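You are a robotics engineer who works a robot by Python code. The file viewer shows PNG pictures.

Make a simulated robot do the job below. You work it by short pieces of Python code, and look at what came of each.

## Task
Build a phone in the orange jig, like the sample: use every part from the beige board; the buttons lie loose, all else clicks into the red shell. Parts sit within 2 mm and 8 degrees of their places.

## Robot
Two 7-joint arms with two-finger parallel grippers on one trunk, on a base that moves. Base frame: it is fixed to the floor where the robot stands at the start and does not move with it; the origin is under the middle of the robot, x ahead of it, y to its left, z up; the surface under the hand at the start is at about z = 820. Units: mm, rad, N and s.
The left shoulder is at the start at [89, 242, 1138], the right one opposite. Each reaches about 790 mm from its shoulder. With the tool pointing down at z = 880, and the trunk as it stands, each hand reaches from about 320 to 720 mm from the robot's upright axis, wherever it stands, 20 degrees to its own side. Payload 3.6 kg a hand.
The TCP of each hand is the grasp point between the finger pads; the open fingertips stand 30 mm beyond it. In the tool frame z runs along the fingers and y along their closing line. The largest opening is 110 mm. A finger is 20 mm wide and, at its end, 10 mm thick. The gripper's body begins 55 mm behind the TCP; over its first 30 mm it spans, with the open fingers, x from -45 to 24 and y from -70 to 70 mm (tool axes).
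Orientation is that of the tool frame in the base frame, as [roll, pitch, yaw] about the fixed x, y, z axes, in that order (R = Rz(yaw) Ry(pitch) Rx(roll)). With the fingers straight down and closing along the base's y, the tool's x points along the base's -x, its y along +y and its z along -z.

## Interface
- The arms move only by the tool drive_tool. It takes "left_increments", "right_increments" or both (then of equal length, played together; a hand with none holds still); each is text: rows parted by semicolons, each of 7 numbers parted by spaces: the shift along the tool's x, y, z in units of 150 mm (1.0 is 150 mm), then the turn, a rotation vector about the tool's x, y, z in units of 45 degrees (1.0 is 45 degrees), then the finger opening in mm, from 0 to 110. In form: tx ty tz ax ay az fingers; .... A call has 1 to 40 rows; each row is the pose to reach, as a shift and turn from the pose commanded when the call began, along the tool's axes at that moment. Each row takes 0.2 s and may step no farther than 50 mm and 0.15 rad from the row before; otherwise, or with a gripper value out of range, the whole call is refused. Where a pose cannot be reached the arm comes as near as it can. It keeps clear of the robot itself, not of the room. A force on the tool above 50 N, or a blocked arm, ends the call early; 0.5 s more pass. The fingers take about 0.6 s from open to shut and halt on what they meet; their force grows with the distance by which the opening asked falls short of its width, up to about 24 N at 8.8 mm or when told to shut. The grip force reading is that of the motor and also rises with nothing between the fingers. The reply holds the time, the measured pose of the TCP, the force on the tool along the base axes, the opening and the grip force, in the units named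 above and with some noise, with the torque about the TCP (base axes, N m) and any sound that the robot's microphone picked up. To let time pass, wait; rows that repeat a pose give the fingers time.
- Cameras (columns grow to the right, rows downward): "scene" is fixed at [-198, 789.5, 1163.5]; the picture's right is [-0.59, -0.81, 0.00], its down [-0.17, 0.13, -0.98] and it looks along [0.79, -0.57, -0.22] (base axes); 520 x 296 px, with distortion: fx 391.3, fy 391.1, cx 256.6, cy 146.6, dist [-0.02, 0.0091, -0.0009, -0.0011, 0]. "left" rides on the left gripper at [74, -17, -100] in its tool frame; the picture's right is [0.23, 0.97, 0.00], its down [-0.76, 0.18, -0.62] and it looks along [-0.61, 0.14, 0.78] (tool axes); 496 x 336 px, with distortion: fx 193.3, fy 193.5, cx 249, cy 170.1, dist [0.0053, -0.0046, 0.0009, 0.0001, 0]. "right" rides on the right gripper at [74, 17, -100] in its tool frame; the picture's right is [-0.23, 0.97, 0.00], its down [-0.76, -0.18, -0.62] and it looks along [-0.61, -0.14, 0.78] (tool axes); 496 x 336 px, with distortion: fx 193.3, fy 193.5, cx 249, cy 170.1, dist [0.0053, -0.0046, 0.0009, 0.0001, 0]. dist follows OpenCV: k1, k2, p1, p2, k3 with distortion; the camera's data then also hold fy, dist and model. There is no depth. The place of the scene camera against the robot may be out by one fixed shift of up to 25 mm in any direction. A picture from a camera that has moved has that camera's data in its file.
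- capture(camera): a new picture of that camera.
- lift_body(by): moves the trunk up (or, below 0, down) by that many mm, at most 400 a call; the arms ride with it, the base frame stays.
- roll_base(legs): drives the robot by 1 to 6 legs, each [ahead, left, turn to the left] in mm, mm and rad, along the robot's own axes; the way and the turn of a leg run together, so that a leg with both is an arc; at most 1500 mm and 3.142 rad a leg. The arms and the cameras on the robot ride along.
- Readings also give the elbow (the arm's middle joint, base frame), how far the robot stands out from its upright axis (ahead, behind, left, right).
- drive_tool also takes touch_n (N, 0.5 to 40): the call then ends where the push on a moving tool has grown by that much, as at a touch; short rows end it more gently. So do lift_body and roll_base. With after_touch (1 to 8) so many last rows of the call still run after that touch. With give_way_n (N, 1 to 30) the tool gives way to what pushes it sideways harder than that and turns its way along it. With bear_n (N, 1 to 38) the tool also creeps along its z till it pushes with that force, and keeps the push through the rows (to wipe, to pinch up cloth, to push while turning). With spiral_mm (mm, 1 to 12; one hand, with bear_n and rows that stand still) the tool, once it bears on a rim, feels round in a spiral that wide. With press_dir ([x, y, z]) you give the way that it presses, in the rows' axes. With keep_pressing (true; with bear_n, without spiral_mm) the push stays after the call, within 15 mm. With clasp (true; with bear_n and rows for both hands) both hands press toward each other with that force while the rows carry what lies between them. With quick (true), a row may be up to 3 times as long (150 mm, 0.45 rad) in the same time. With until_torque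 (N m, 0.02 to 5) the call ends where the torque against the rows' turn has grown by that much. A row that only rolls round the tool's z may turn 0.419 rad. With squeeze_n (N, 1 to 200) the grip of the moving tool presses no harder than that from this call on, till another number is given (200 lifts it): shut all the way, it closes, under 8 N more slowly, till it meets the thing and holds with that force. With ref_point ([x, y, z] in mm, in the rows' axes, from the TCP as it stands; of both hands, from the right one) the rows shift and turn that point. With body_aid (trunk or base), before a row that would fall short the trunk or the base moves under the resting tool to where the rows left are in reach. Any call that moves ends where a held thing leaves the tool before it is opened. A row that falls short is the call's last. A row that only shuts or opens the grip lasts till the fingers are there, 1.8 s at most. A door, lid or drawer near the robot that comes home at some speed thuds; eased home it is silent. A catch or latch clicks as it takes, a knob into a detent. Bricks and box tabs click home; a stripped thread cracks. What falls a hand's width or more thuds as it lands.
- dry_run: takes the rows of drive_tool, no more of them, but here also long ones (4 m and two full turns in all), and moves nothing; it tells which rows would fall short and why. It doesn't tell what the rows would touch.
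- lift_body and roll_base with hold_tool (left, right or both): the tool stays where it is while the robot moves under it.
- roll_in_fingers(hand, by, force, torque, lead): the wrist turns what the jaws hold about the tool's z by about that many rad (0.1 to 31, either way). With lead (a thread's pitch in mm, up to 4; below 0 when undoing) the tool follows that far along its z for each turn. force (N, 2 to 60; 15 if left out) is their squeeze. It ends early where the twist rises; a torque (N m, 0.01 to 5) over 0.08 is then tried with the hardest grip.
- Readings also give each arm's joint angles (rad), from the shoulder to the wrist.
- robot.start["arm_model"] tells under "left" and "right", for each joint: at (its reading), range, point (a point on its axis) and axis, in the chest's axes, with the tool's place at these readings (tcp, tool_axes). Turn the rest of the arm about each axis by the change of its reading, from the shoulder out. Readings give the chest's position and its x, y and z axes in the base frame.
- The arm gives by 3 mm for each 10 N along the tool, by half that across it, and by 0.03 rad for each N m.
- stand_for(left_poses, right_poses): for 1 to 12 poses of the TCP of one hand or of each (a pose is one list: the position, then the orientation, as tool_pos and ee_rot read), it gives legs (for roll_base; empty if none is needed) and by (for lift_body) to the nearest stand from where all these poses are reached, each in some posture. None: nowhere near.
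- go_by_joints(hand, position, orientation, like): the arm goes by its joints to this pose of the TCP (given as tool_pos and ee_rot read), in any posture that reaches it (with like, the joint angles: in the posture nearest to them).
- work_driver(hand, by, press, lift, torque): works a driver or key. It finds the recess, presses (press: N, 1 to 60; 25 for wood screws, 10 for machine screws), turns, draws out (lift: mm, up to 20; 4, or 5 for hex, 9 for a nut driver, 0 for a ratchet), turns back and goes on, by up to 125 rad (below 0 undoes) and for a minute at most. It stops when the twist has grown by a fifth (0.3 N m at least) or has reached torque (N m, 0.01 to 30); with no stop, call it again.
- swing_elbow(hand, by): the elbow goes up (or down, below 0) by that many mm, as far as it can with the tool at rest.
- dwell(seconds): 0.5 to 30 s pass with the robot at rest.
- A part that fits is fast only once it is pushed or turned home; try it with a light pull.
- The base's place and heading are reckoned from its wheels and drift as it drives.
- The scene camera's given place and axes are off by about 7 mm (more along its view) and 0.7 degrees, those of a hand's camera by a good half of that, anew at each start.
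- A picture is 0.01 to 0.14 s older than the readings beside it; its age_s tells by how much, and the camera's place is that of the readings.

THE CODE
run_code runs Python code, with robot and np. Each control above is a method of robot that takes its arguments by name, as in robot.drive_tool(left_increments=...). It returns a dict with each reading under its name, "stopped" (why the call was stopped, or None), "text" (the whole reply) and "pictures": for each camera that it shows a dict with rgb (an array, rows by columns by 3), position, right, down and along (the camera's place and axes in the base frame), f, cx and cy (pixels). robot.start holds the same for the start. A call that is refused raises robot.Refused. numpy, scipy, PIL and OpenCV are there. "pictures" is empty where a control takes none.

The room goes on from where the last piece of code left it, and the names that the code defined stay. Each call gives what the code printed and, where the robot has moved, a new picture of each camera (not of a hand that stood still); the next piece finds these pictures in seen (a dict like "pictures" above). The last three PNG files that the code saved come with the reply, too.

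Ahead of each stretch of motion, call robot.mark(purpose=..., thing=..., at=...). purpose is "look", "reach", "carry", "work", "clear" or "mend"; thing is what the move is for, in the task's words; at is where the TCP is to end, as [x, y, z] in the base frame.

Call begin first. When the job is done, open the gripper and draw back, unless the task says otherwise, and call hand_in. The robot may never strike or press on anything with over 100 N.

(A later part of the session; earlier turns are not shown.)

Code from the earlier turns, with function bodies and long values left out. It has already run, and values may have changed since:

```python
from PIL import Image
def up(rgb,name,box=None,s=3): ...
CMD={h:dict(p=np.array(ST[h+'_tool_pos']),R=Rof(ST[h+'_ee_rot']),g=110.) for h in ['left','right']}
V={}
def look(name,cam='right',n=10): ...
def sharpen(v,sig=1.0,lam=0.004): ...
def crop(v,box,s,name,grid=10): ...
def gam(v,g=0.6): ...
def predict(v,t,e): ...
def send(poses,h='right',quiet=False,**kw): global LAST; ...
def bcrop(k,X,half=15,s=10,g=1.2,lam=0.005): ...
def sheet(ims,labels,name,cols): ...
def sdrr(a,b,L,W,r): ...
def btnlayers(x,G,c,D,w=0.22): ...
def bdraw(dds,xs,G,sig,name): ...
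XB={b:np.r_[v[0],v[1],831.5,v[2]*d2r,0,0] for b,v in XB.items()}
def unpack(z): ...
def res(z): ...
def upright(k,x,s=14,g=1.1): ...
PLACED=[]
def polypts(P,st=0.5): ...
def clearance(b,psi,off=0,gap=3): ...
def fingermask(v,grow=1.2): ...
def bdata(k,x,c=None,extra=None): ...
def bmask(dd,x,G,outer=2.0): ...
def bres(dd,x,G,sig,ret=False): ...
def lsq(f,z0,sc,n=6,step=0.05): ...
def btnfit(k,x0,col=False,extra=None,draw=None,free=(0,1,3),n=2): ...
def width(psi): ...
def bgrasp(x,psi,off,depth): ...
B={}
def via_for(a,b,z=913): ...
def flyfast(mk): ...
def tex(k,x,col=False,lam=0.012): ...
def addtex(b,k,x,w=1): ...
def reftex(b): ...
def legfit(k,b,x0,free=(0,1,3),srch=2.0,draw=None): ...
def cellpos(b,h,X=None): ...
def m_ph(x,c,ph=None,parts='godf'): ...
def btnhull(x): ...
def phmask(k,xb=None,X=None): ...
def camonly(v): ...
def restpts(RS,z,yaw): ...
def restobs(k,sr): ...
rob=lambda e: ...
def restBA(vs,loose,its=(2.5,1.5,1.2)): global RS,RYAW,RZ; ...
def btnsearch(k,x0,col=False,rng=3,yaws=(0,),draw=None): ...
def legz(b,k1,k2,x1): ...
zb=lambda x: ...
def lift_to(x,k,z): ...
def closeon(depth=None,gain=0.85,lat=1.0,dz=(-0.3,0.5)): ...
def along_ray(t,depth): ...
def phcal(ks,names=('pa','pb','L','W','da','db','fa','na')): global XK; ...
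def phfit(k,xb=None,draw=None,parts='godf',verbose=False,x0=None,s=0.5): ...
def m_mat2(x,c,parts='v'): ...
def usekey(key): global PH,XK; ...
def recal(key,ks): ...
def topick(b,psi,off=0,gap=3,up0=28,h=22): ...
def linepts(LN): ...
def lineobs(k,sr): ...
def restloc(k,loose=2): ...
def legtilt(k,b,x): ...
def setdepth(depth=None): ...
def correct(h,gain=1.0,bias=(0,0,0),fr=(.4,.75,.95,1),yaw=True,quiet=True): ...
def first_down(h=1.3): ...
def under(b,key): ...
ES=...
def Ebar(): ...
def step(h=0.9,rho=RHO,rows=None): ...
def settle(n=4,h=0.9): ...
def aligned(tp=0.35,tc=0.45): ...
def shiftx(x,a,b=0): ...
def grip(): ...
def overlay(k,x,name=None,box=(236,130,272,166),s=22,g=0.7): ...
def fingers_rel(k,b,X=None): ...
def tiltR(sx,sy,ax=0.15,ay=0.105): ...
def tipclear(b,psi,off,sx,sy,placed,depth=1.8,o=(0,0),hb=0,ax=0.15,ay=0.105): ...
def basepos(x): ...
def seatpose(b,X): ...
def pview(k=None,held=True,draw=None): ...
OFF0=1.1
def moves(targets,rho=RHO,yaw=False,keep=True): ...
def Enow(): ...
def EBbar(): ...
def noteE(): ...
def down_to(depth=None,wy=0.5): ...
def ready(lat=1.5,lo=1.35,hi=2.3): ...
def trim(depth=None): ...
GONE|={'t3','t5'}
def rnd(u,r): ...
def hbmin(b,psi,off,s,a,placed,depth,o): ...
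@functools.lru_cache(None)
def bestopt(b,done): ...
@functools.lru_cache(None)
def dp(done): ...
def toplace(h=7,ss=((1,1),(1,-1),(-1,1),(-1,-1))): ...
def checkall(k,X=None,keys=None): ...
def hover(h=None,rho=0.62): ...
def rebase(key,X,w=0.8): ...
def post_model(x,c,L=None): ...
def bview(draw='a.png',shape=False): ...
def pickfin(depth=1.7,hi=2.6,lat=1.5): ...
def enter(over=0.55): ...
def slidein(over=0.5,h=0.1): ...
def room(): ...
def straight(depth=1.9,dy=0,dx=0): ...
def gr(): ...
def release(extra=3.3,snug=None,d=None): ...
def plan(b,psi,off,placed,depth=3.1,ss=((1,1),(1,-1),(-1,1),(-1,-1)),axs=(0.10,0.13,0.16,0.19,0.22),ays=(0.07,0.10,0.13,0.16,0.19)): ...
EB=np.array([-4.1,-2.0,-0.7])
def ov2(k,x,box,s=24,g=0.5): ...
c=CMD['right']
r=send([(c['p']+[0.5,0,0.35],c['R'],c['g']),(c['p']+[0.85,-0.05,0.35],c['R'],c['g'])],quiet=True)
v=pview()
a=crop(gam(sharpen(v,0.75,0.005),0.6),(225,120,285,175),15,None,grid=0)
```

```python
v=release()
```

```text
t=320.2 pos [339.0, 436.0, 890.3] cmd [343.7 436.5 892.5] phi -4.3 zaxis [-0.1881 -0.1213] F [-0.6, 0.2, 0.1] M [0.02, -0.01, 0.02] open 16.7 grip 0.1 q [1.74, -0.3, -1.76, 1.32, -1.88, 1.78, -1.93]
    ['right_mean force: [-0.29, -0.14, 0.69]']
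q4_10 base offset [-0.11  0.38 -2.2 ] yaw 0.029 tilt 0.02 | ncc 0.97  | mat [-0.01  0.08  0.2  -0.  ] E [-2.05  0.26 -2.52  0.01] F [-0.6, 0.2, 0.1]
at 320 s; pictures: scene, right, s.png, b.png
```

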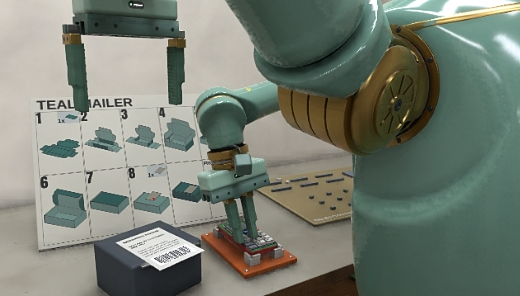

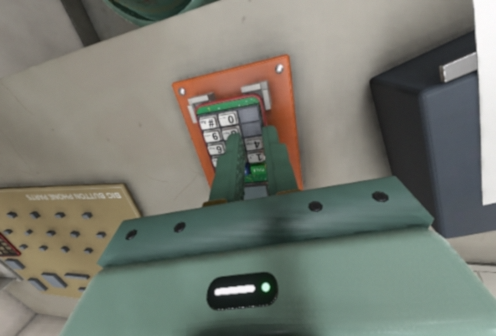

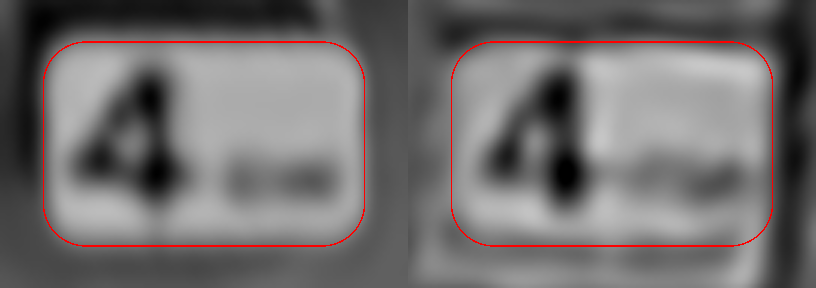

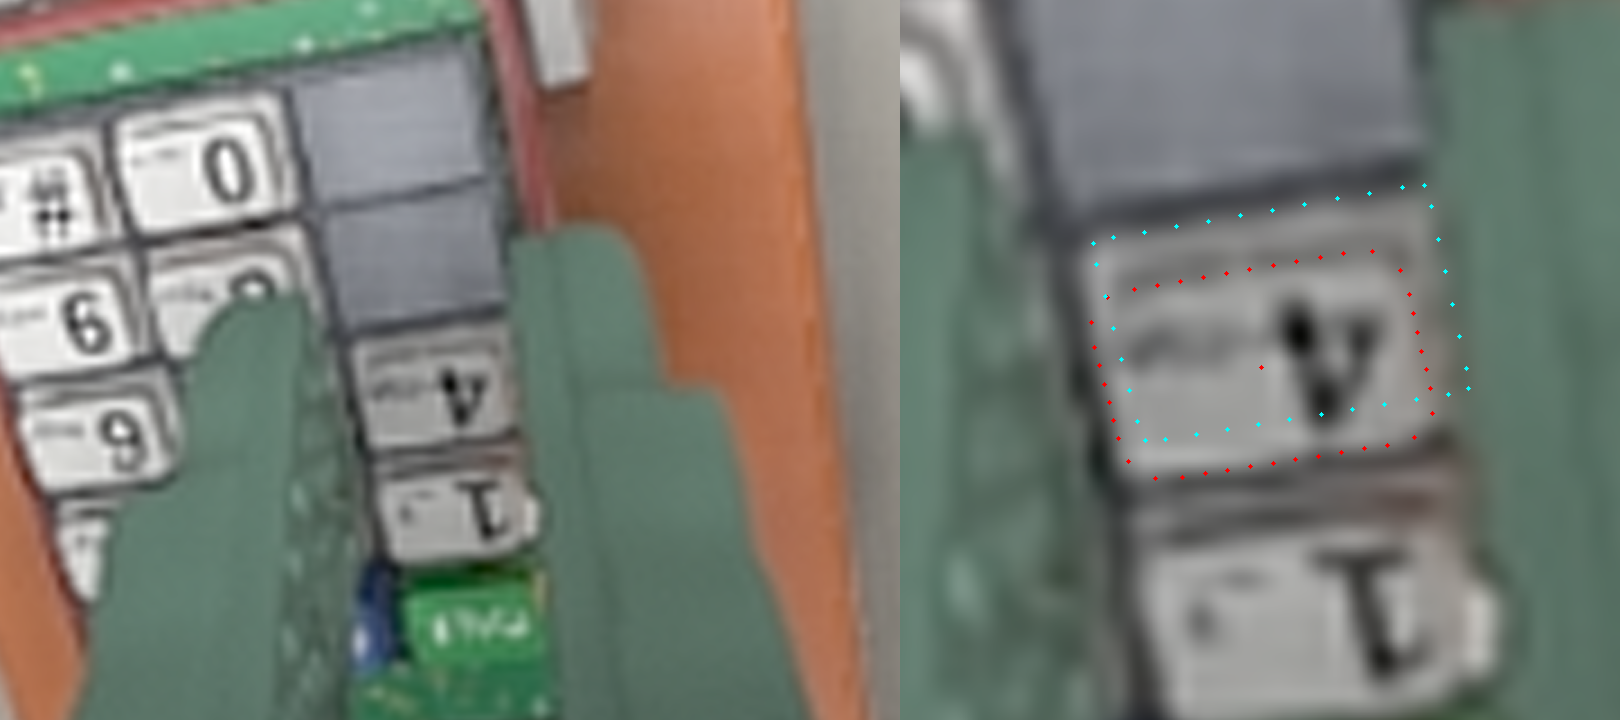

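```python
PLACED.append('4')
v=topick('7',-np.pi/2,-4.5,gap=3,h=16); room()
```

```text
t=325.2 pos [655.6, 106.7, 878.3] cmd [658.9 107.3 878.5] phi -160.5 zaxis [-0.0032 -0.0028] F [-0.4, 0.2, -0.2] M [-0.04, -0.02, 0.02] open 15.8 grip 0.0 q [1.62, 0.45, -1.54, 1.04, -2.22, 1.78, -0.2]
restloc k7_1 [30, 28] [-0.41 -1.17 -0.47] [ 0.0019 -0.0012 -0.0004] sd [0.05 0.1  0.15] tool [654.85 105.54 877.35]
  ncc 0.94 7 [650.02 103.82 832.63  -1.23] was [650.22 103.97 832.63  -1.23] | in tool [-4.74  0.27 13.63] yaw err 0.001 E [-4.1 -1.8 -1.2]
room (obstacle, key) +y finger (21.8, 2.7)  -y finger (8.2, 3.3)
at 325 s; pictures: scene, right, a.png, b.png
```

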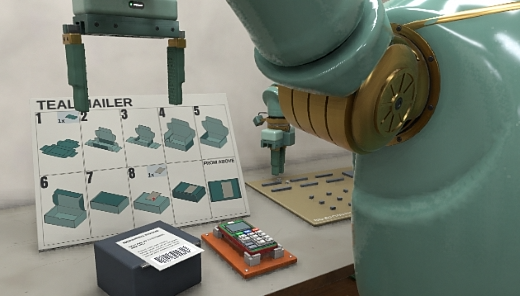

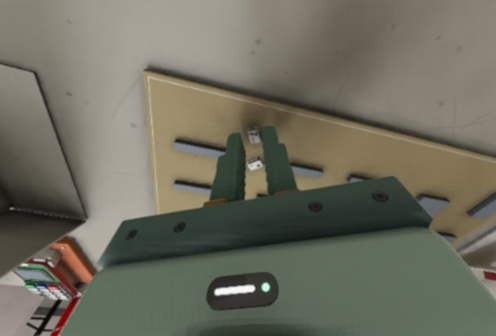

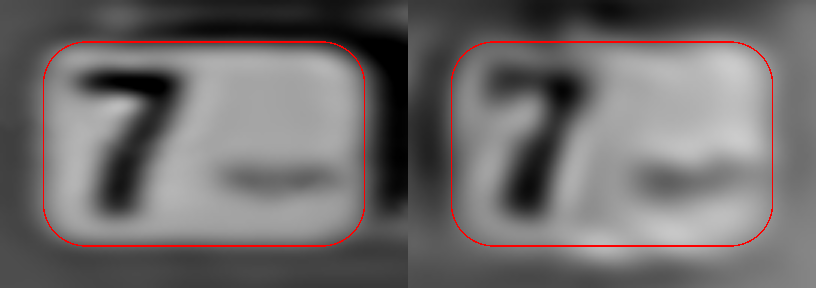

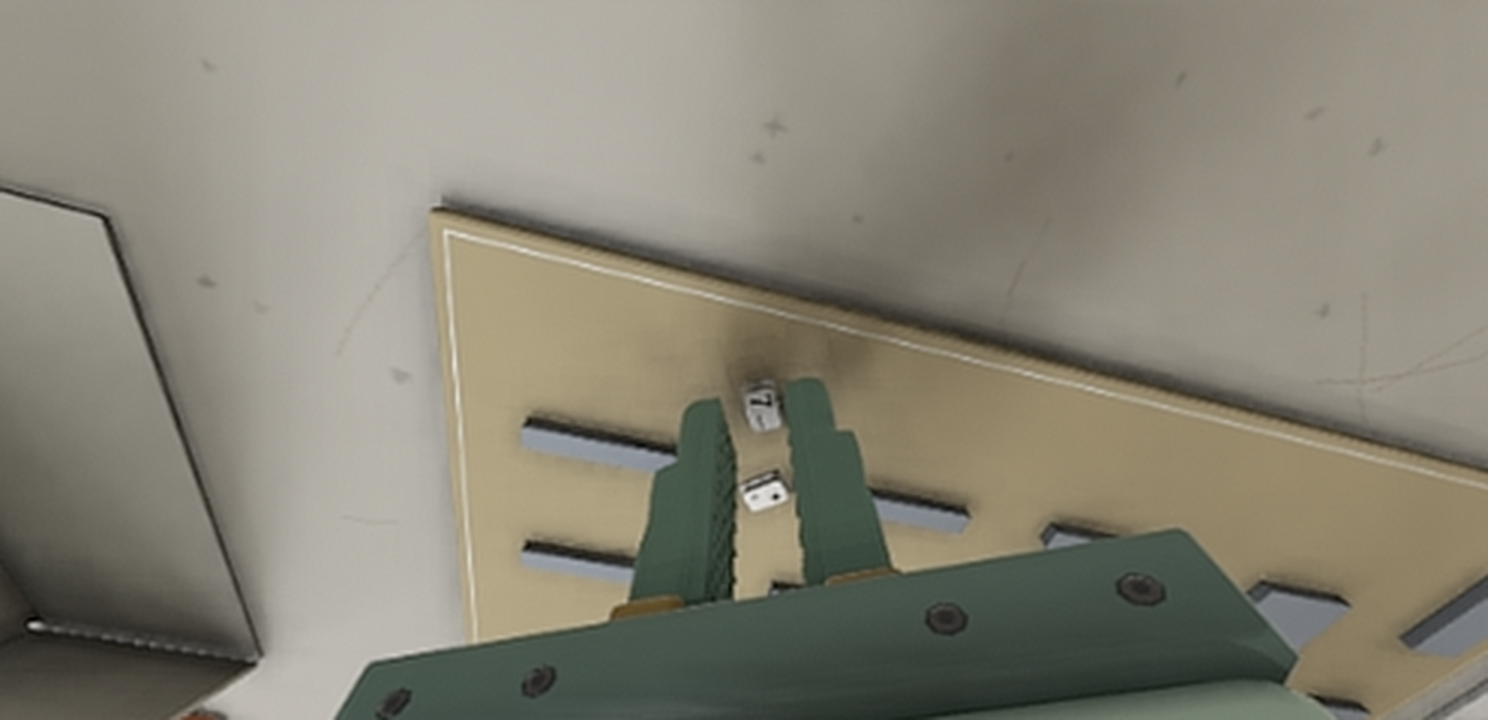

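```python
v=pickfin(2.0,hi=2.9)
```

```text
restloc k7_2 [28, 30] [-0.82 -0.86  0.28] [ 0.0016  0.0003 -0.0002] sd [0.05 0.11 0.16] tool [654.39 105.01 862.29]
  ncc 0.89 7 [650.02 103.98 832.63  -1.22] was [650.02 103.82 832.63  -1.23] | in tool [-4.14 -0.27 -1.43] yaw err 0.004 E [-4.5 -2.1 -0.2]
F [-0.1, -0.6, -0.2] None
t=326.9 pos [653.4, 106.1, 863.4] cmd [658.9 107.1 862.5] phi -160.4 zaxis [-0.0007 -0.0041] F [-0.7, -1.2, 0.5] M [0.0, 0.03, 0.0] open 7.5 grip 4.9 q [1.59, 0.45, -1.54, 1.04, -2.22, 1.75, -0.18]
    ['right_mean force: [-0.1, 0.31, 0.13]']
restloc k7_3 [31, 30] [-0.   -0.94 -0.85] [ 0.0012 -0.0001 -0.0003] sd [0.04 0.11 0.16] tool [653.47 104.8  862.63]
  ncc 0.84 7 [649.8  103.72 832.63  -1.17] was [650.02 103.98 832.63  -1.22] | in tool [-3.49  0.   -1.09] yaw err 0.058 E [-5.4 -2.3  0.1]
tool moved [-0.92 -0.21  0.34] along-pad change 0.66 (same depth 0.86) tilt before 0.240 after 0.300
[(2.6, 1.56), (3.1, 1.86), (3.6, 2.15)]
at 327 s; pictures: scene, right, a.png, b.png
```

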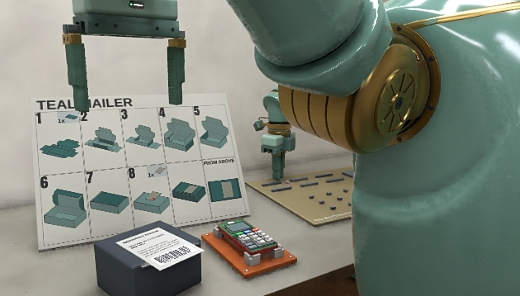

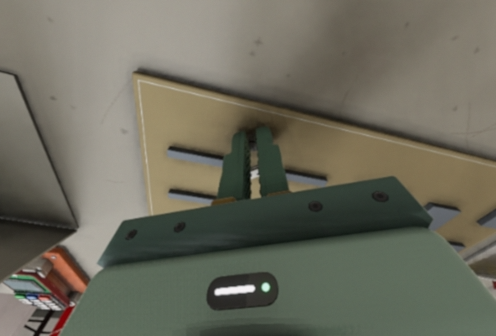

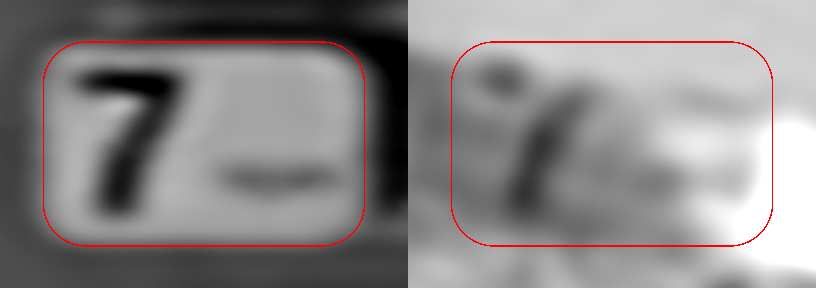

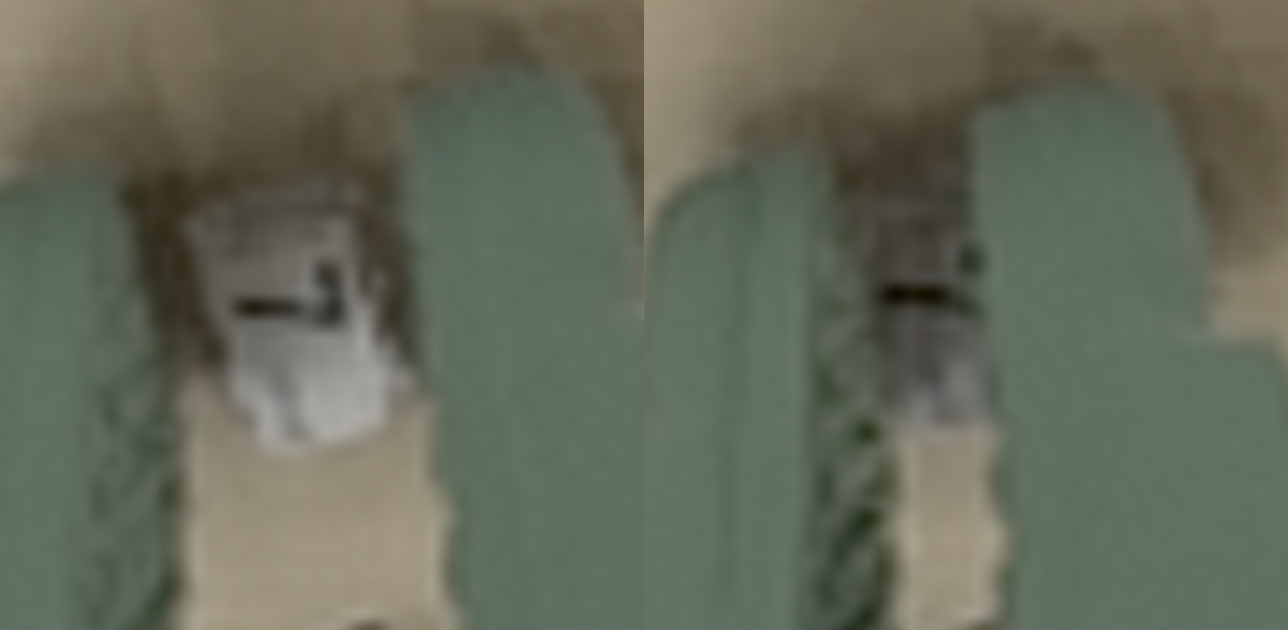

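```python
v=look('k7_4',n=60); V['k7_4']['d']=np.zeros(6); restloc('k7_4')
x0=legfit('k7_2','7',XB['7']); x1=predict(V['k7_4'],along_ray(B['t'],1.5),np.array([np.pi/2,0,0.]))
box=(240,128,268,158)
Image.fromarray(np.hstack([ov2('k7_2',x0,box,s=24,g=0.45),ov2('k7_4',x1,box,s=24,g=0.45)])).save('a.png')
def st(im): im=im.astype(float); lo,hi=np.percentile(im,(0.5,80)); return np.clip((im-lo)/(hi-lo)*220,0,255).astype(np.uint8)
Image.fromarray(np.hstack([st(crop(gam(sharpen(V[k],0.75,0.004),0.5),box,22,None,grid=0)) for k in('k7_2','k7_4','k2_3')])).save('b.png')
```

```text
restloc k7_4 [31, 30] [ 0.01 -0.96 -0.83] [ 0.0014 -0.0001 -0.0004] sd [0.04 0.11 0.16] tool [653.48 104.77 862.66]
at 327 s; pictures: a.png, b.png
```

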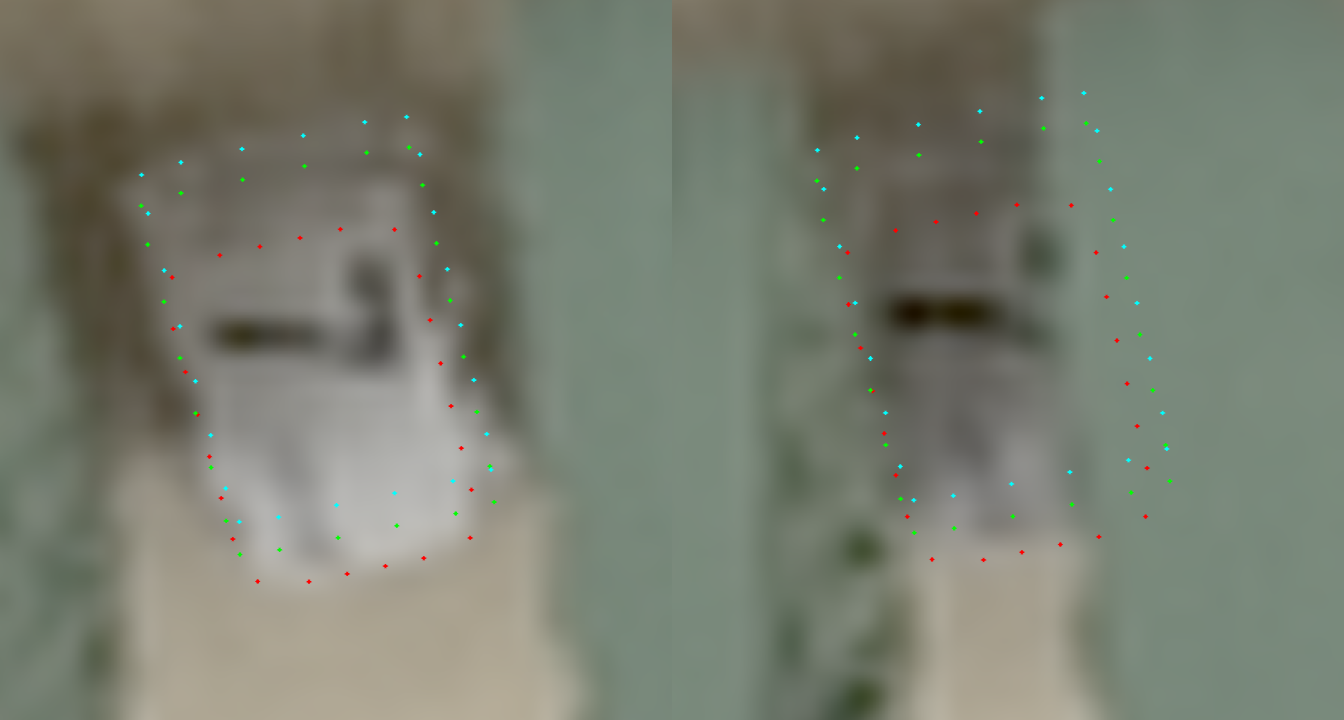

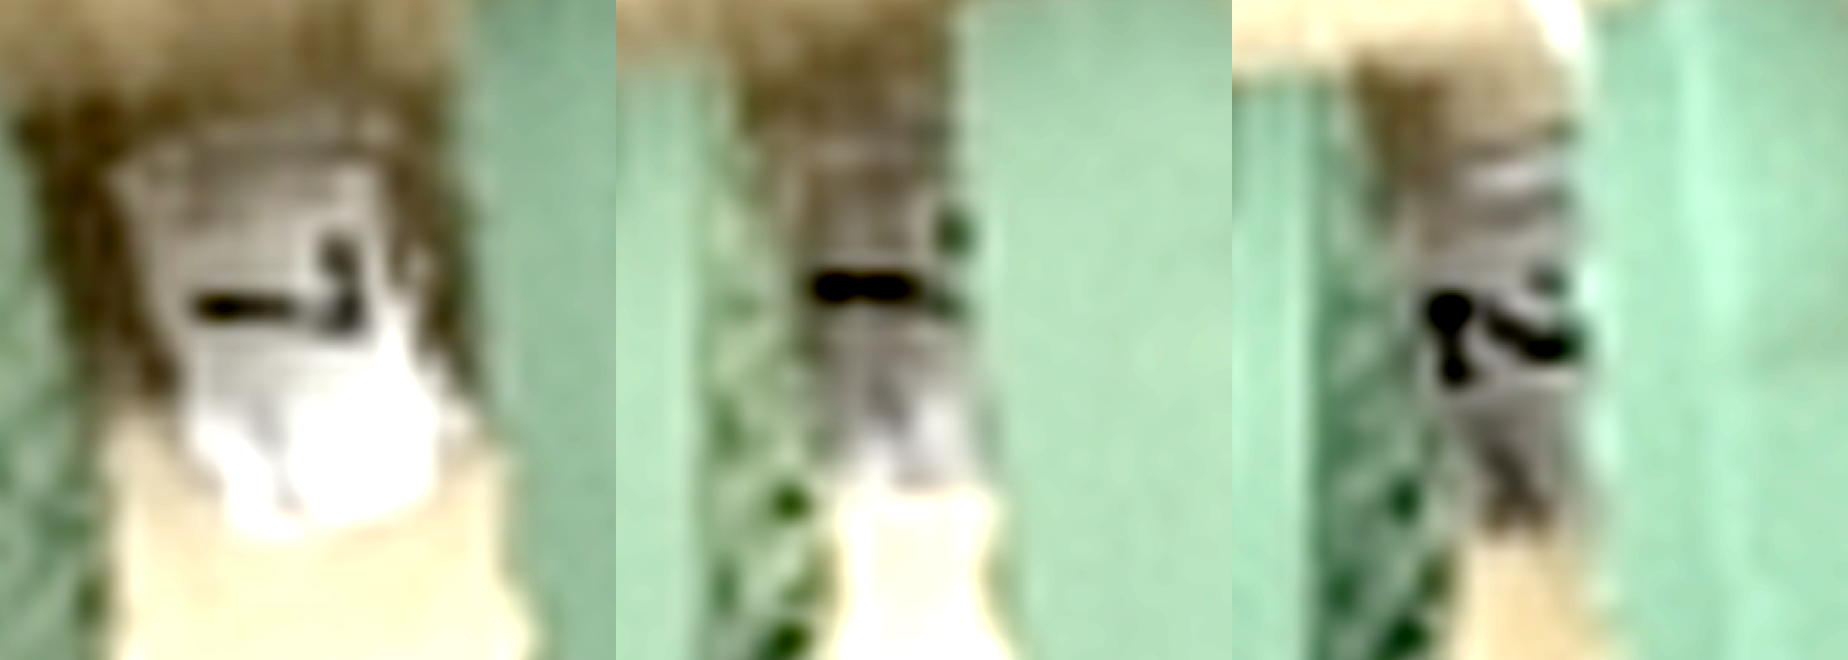

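```python
c=CMD['right']; robot.mark(purpose='mend',thing='button 7',at=(c['p']+EB-[0,0,1.4]).round(1).tolist())
p1=c['p']+[0.4,0,-1.1]
r=send([(c['p'],c['R'],12.0),(p1,c['R'],12.0)],quiet=True); v=bview(); noteE()
if ready(lo=1.9,hi=3.2): v=gr()
```

```text
restloc k7_4 [28, 30] [-0.26 -1.13  0.11] [0.0014 0.0003 0.0004] sd [0.04 0.11 0.16] tool [654.11 104.29 861.25]
  ncc 0.83 7 [650.06 103.75 832.63  -1.22] was [650.02 103.98 832.63  -1.22] | in tool [-3.64 -0.62 -2.47] yaw err 0.007 E [-5.2 -2.8 -0.1]
t=328.6 pos [654.8, 105.0, 862.8] cmd [659.3 107.1 861.4] phi -160.4 zaxis [-0.0007 -0.0041] F [0.0, 0.3, 0.2] M [-0.01, -0.01, 0.03] open 7.4 grip 5.2 q [1.59, 0.45, -1.54, 1.03, -2.22, 1.75, -0.19]
    ['right_mean force: [0.03, -0.04, 0.42]']
restloc k7_5 [30, 30] [-1.26 -0.46 -0.59] [ 0.0009  0.0001 -0.0003] sd [0.05 0.11 0.16] tool [654.04 104.99 861.92]
  ncc 0.90 7 [649.09 103.42 832.63  -1.23] was [650.06 103.75 832.63  -1.22] | in tool [-4.83  0.04 -1.8 ] yaw err -0.005 E [-5.2 -2.1  0.5]
tool moved [-0.07  0.69  0.66] along-pad change -1.19 (same depth -0.78) tilt before 0.397 after 0.192
[(2.6, -0.7), (3.1, -0.39), (3.6, -0.09)]
at 329 s; pictures: scene, a.png, b.png
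```

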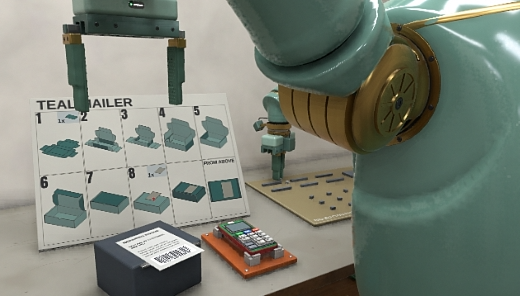

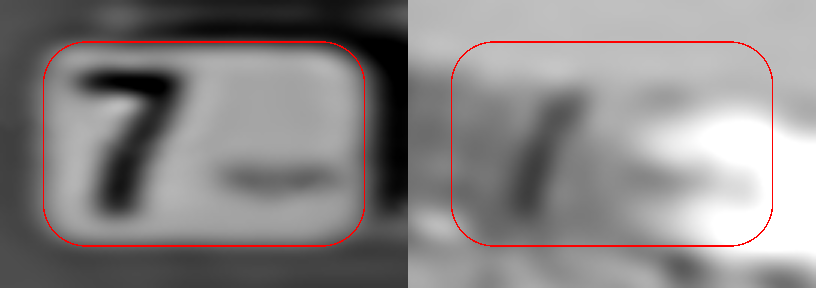

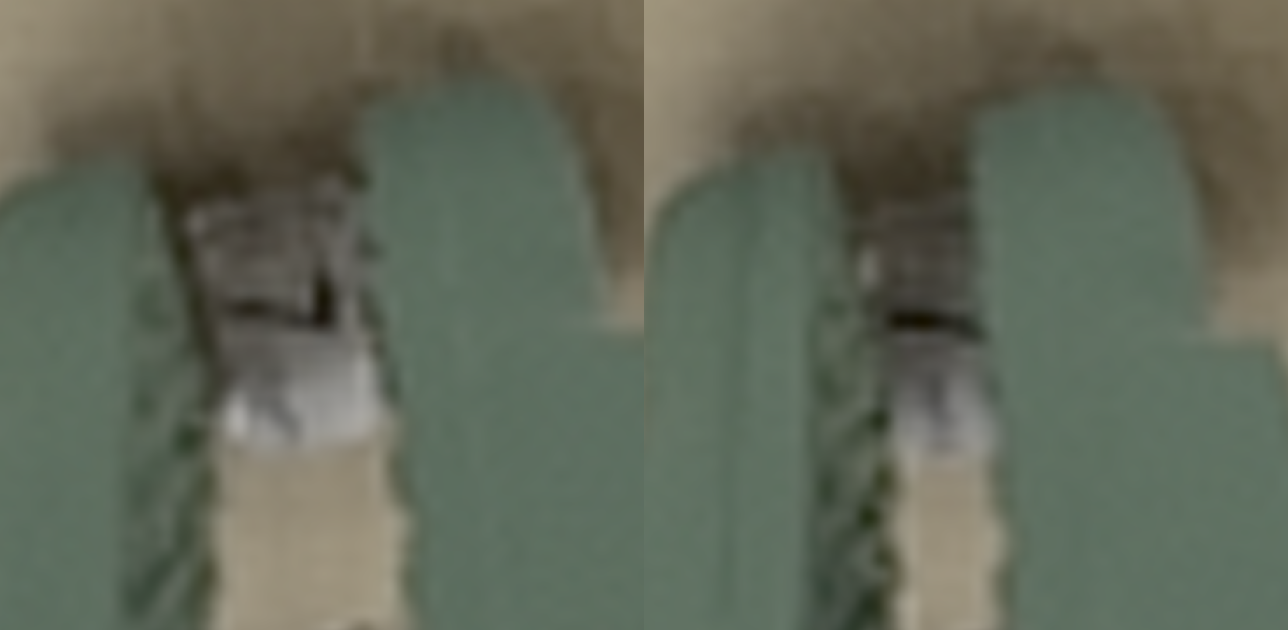

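```python
setdepth(3.4); GONE.add('k_c'); B['e'][0]=-B['psi']; B['sth']=0.5
ES[-1]=[np.array([-2.6,-1.5,-1.8])]*6
v=toplace(h=9)
up(gam(sharpen(v,0.8,0.008),0.8)['rgb'],'b.png',s=4,box=(130,40,380,240))
```

```text
depth 3.40 in tool [-3.85  0.22 -3.4 ]
corner depth 1.61 hb 0.74 s (-1, -1) slopes (0.19, 0.19)
t=331.8 pos [320.5, 431.2, 894.5] cmd [325.4 432.3 899.9] phi -93.0 zaxis [0.1968 0.1562] F [-0.1, 0.6, 0.0] M [-0.03, 0.01, 0.03] open 7.5 grip 5.5 q [1.64, -0.18, -1.68, 1.81, -2.52, 1.79, 0.07]
q7_6 base offset [0.28 1.09 6.34] yaw -0.011 tilt 0.30 | ncc 0.93 slip [ 0.05 -0.18] | mat [ 0.07  0.34 -0.11 -0.  ] E [-3.3  -0.98 -4.42 -0.02] F [-0.1, 0.6, 0.0]
at 332 s; pictures: scene, right, a.png, s.png, b.png
```

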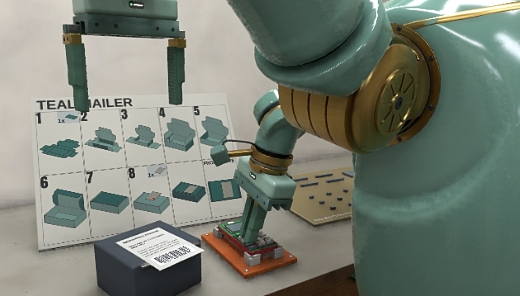

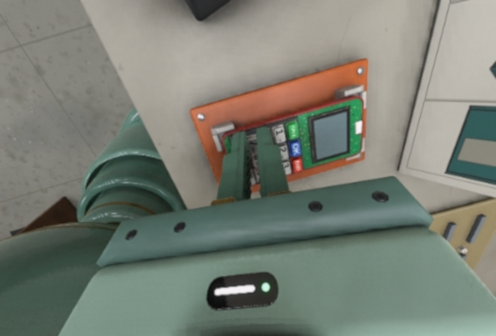

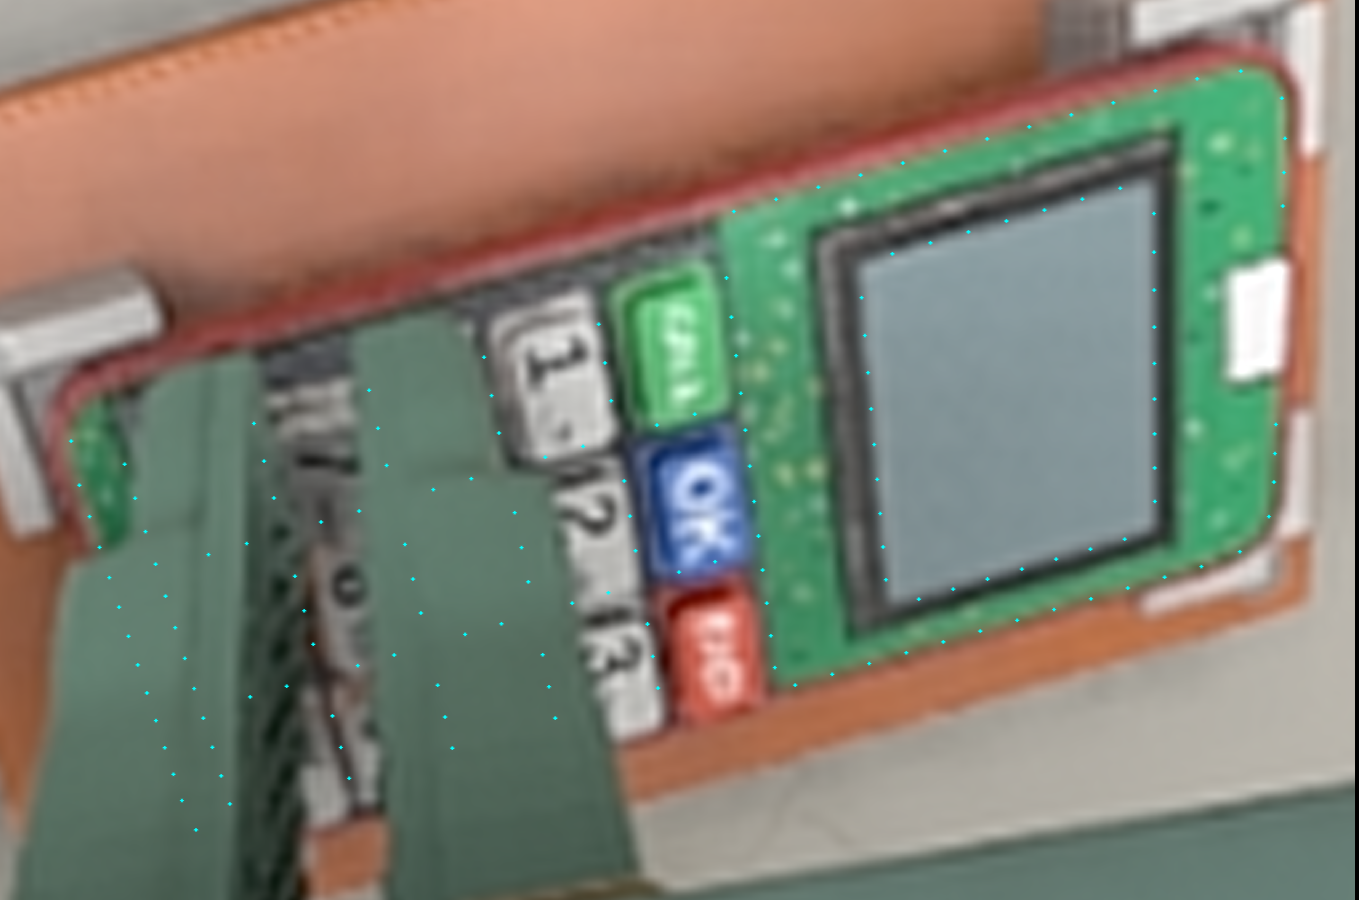

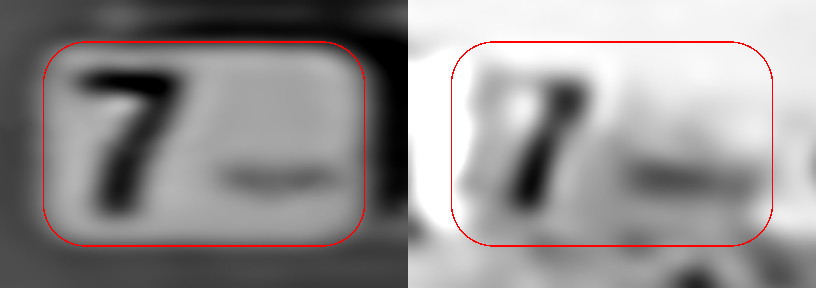

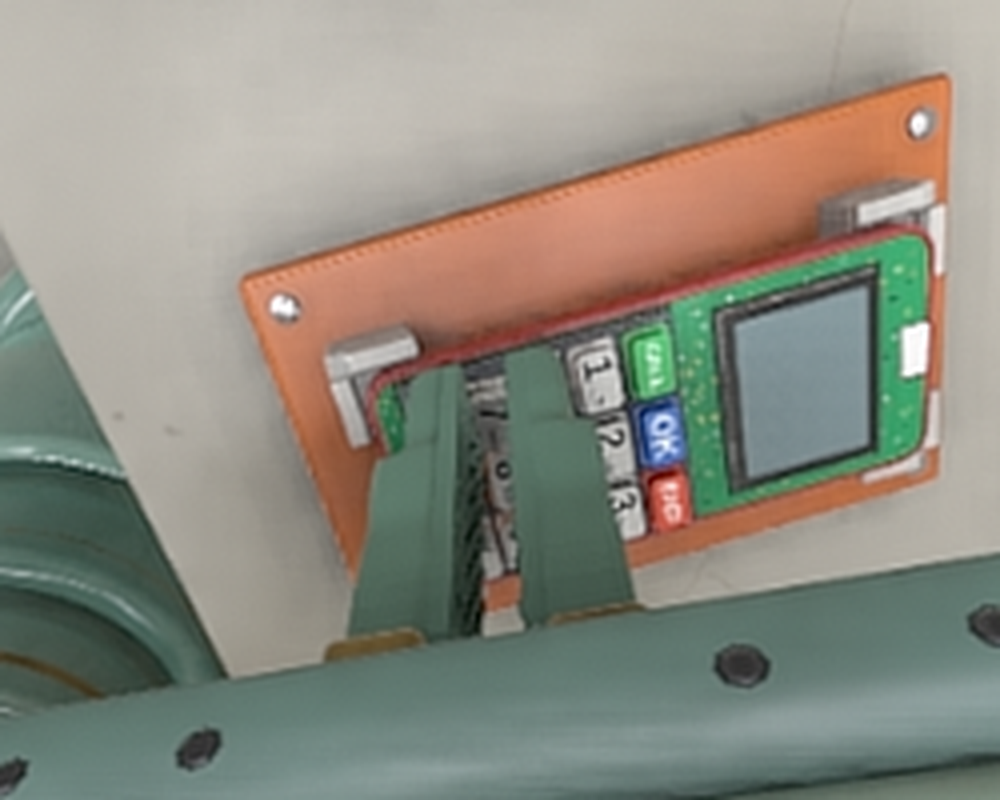

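```python
def enter(over=0.55):
    v=hover(rho=0.55); e=(B['o'][:2]+OFF0*B['s'])*B['s']
    if e.max()<1.0 and e.min()>-1.6 and B['o'][2]>1.4 and abs(B['dy'])<0.03:
        B['Es']+= [B['E'][:3]]*2; v=slidein(over,B['hb']+0.15)
    else: print('NOT slid in')
    return v
v=enter(0.55)
a=crop(gam(sharpen(v,0.75,0.005),0.6),(225,120,285,175),15,None,grid=0)
Image.fromarray(np.hstack([a,ov2(B['k'],B['xb'],(238,128,272,161),s=25,g=0.6)])).save('b.png')
```

```text
move [ 0.5   0.18 -4.38] turn 0.000
q7_7 base offset [0.97 2.11 3.18] yaw -0.012 tilt 0.28 | ncc 0.94 slip [ 0.07 -0.2 ] | mat [ 0.07  0.34  0.01 -0.  ] E [-3.02 -0.26 -3.2  -0.02] F [-1.2, -0.4, -0.5]
  move [-1.82 -2.2  -2.87] turn 0.000
q7_8 base offset [ 0.03 -0.08  2.3 ] yaw -0.013 tilt 0.28 | ncc 0.93 slip [ 0.08 -0.19] | mat [-0.06  0.13 -0.13 -0.  ] E [-2.34 -0.27 -1.22 -0.02] F [-0.2, -0.3, 1.1]
at 334 s; pictures: scene, right, s.png, b.png
```

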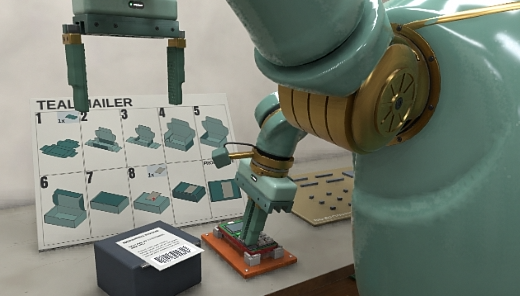

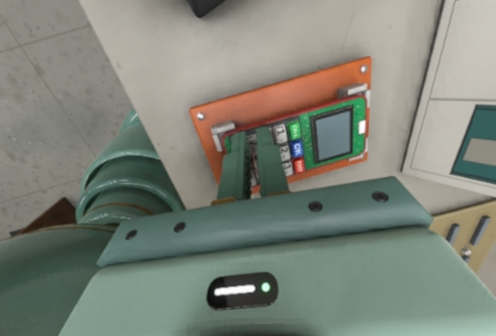

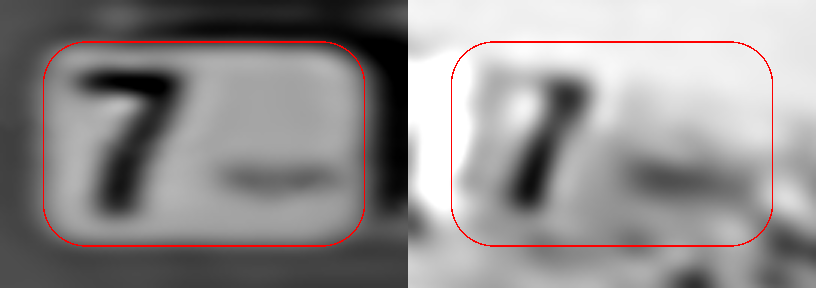

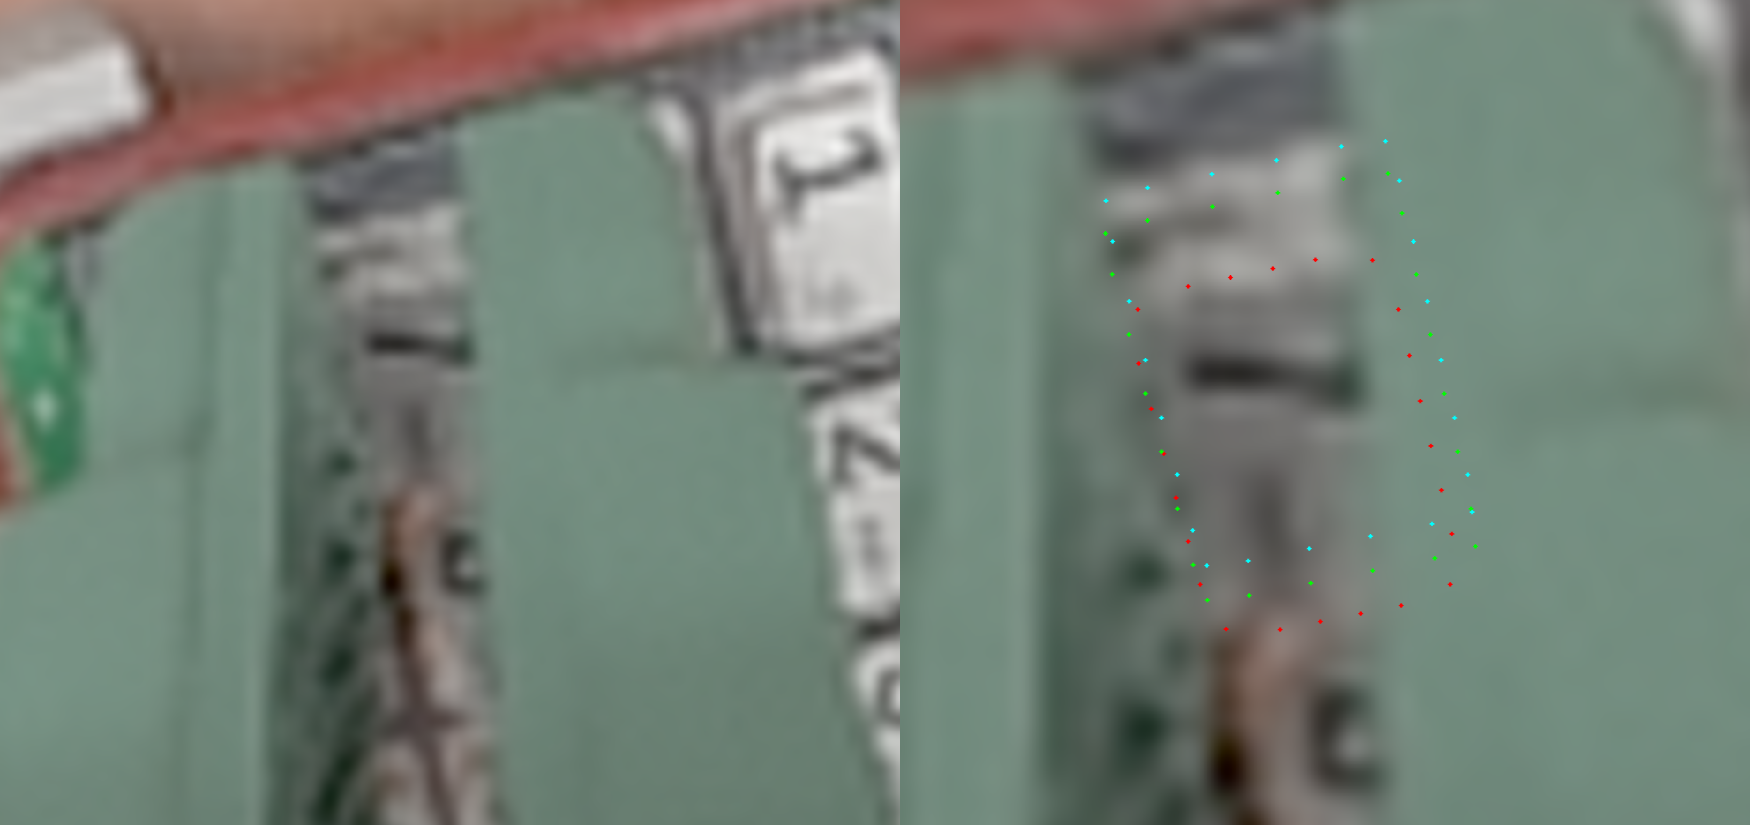

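```python
B['Es']=[np.array([-2.7,-0.5,-1.7])]*12
v=moves([np.array([0.8,0.8,2.1]),np.array([0.9,0.9,0.9]),np.array([0.3,0.3,0.75]),np.array([-0.5,-0.5,0.65])],keep=False)
a=crop(gam(sharpen(v,0.75,0.005),0.6),(225,120,285,175),15,None,grid=0)
Image.fromarray(np.hstack([a,ov2(B['k'],B['xb'],(238,128,272,161),s=25,g=0.6)])).save('b.png')
```

```text
move [-0.37 -0.14 -1.35] turn 0.000
q7_9 base offset [0.23 0.1  1.06] yaw -0.015 tilt 0.27 | ncc 0.94 slip [ 0.08 -0.19] | mat [-0.18 -0.18 -0.18  0.  ] E [-1.84  0.03 -1.12 -0.02] F [0.1, 0.8, 1.2]
at 335 s; pictures: scene, s.png, b.png
```

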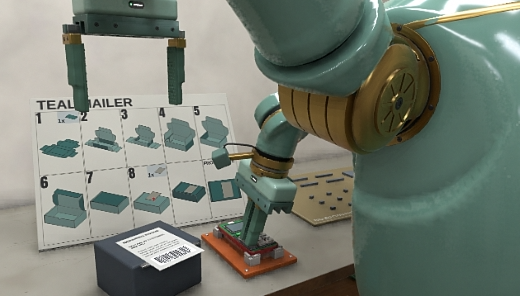

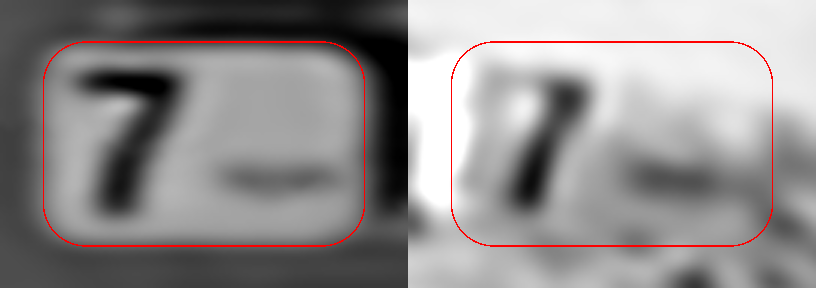

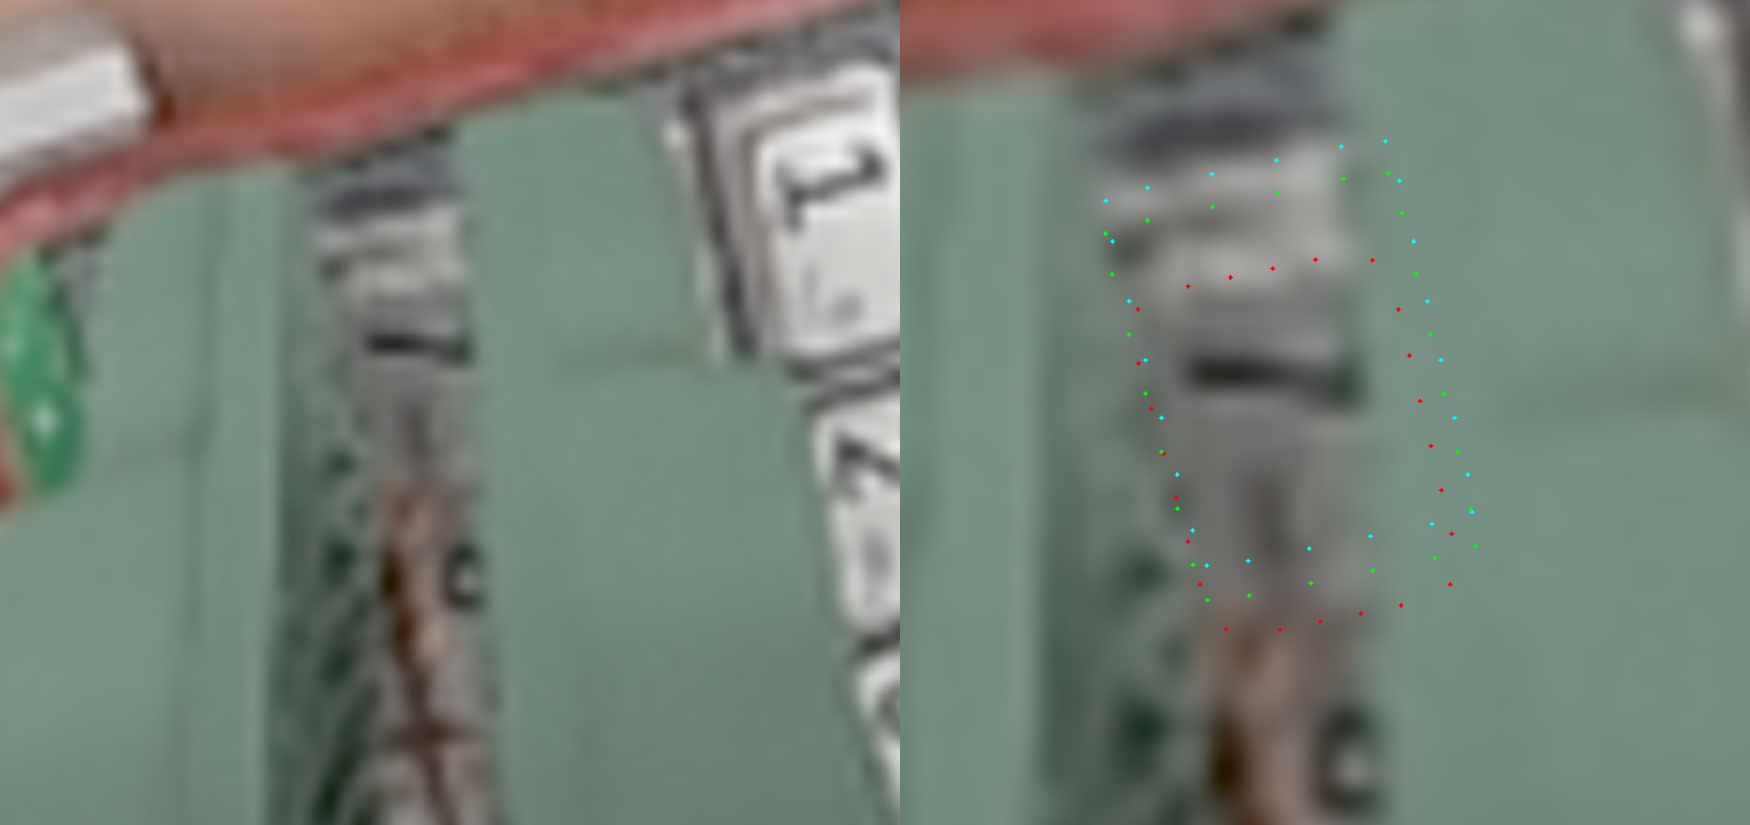

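```python
v=release(d=np.array([-0.6,-0.4,-0.15]))
```

```text
snug [-0.6  -0.4  -0.15]
t=335.8 pos [318.2, 429.5, 889.0] cmd [323.1 429.8 891.2] phi -92.9 zaxis [0.1987 0.1612] F [-0.6, 0.4, 0.7] M [-0.02, -0.04, -0.01] open 11.3 grip 0.1 q [1.63, -0.18, -1.7, 1.82, -2.53, 1.78, 0.08]
    ['right_mean force: [0.3, 0.28, 0.99]']
q7_10 base offset [-0.26 -0.02 -2.2 ] yaw 0.030 tilt 0.22 | ncc 0.94  | mat [-0.64 -0.05 -0.06 -0.  ] E [-2.14 -0.44 -1.47 -0.02] F [-0.6, 0.4, 0.7]
at 336 s; pictures: scene, right, s.png, b.png
```

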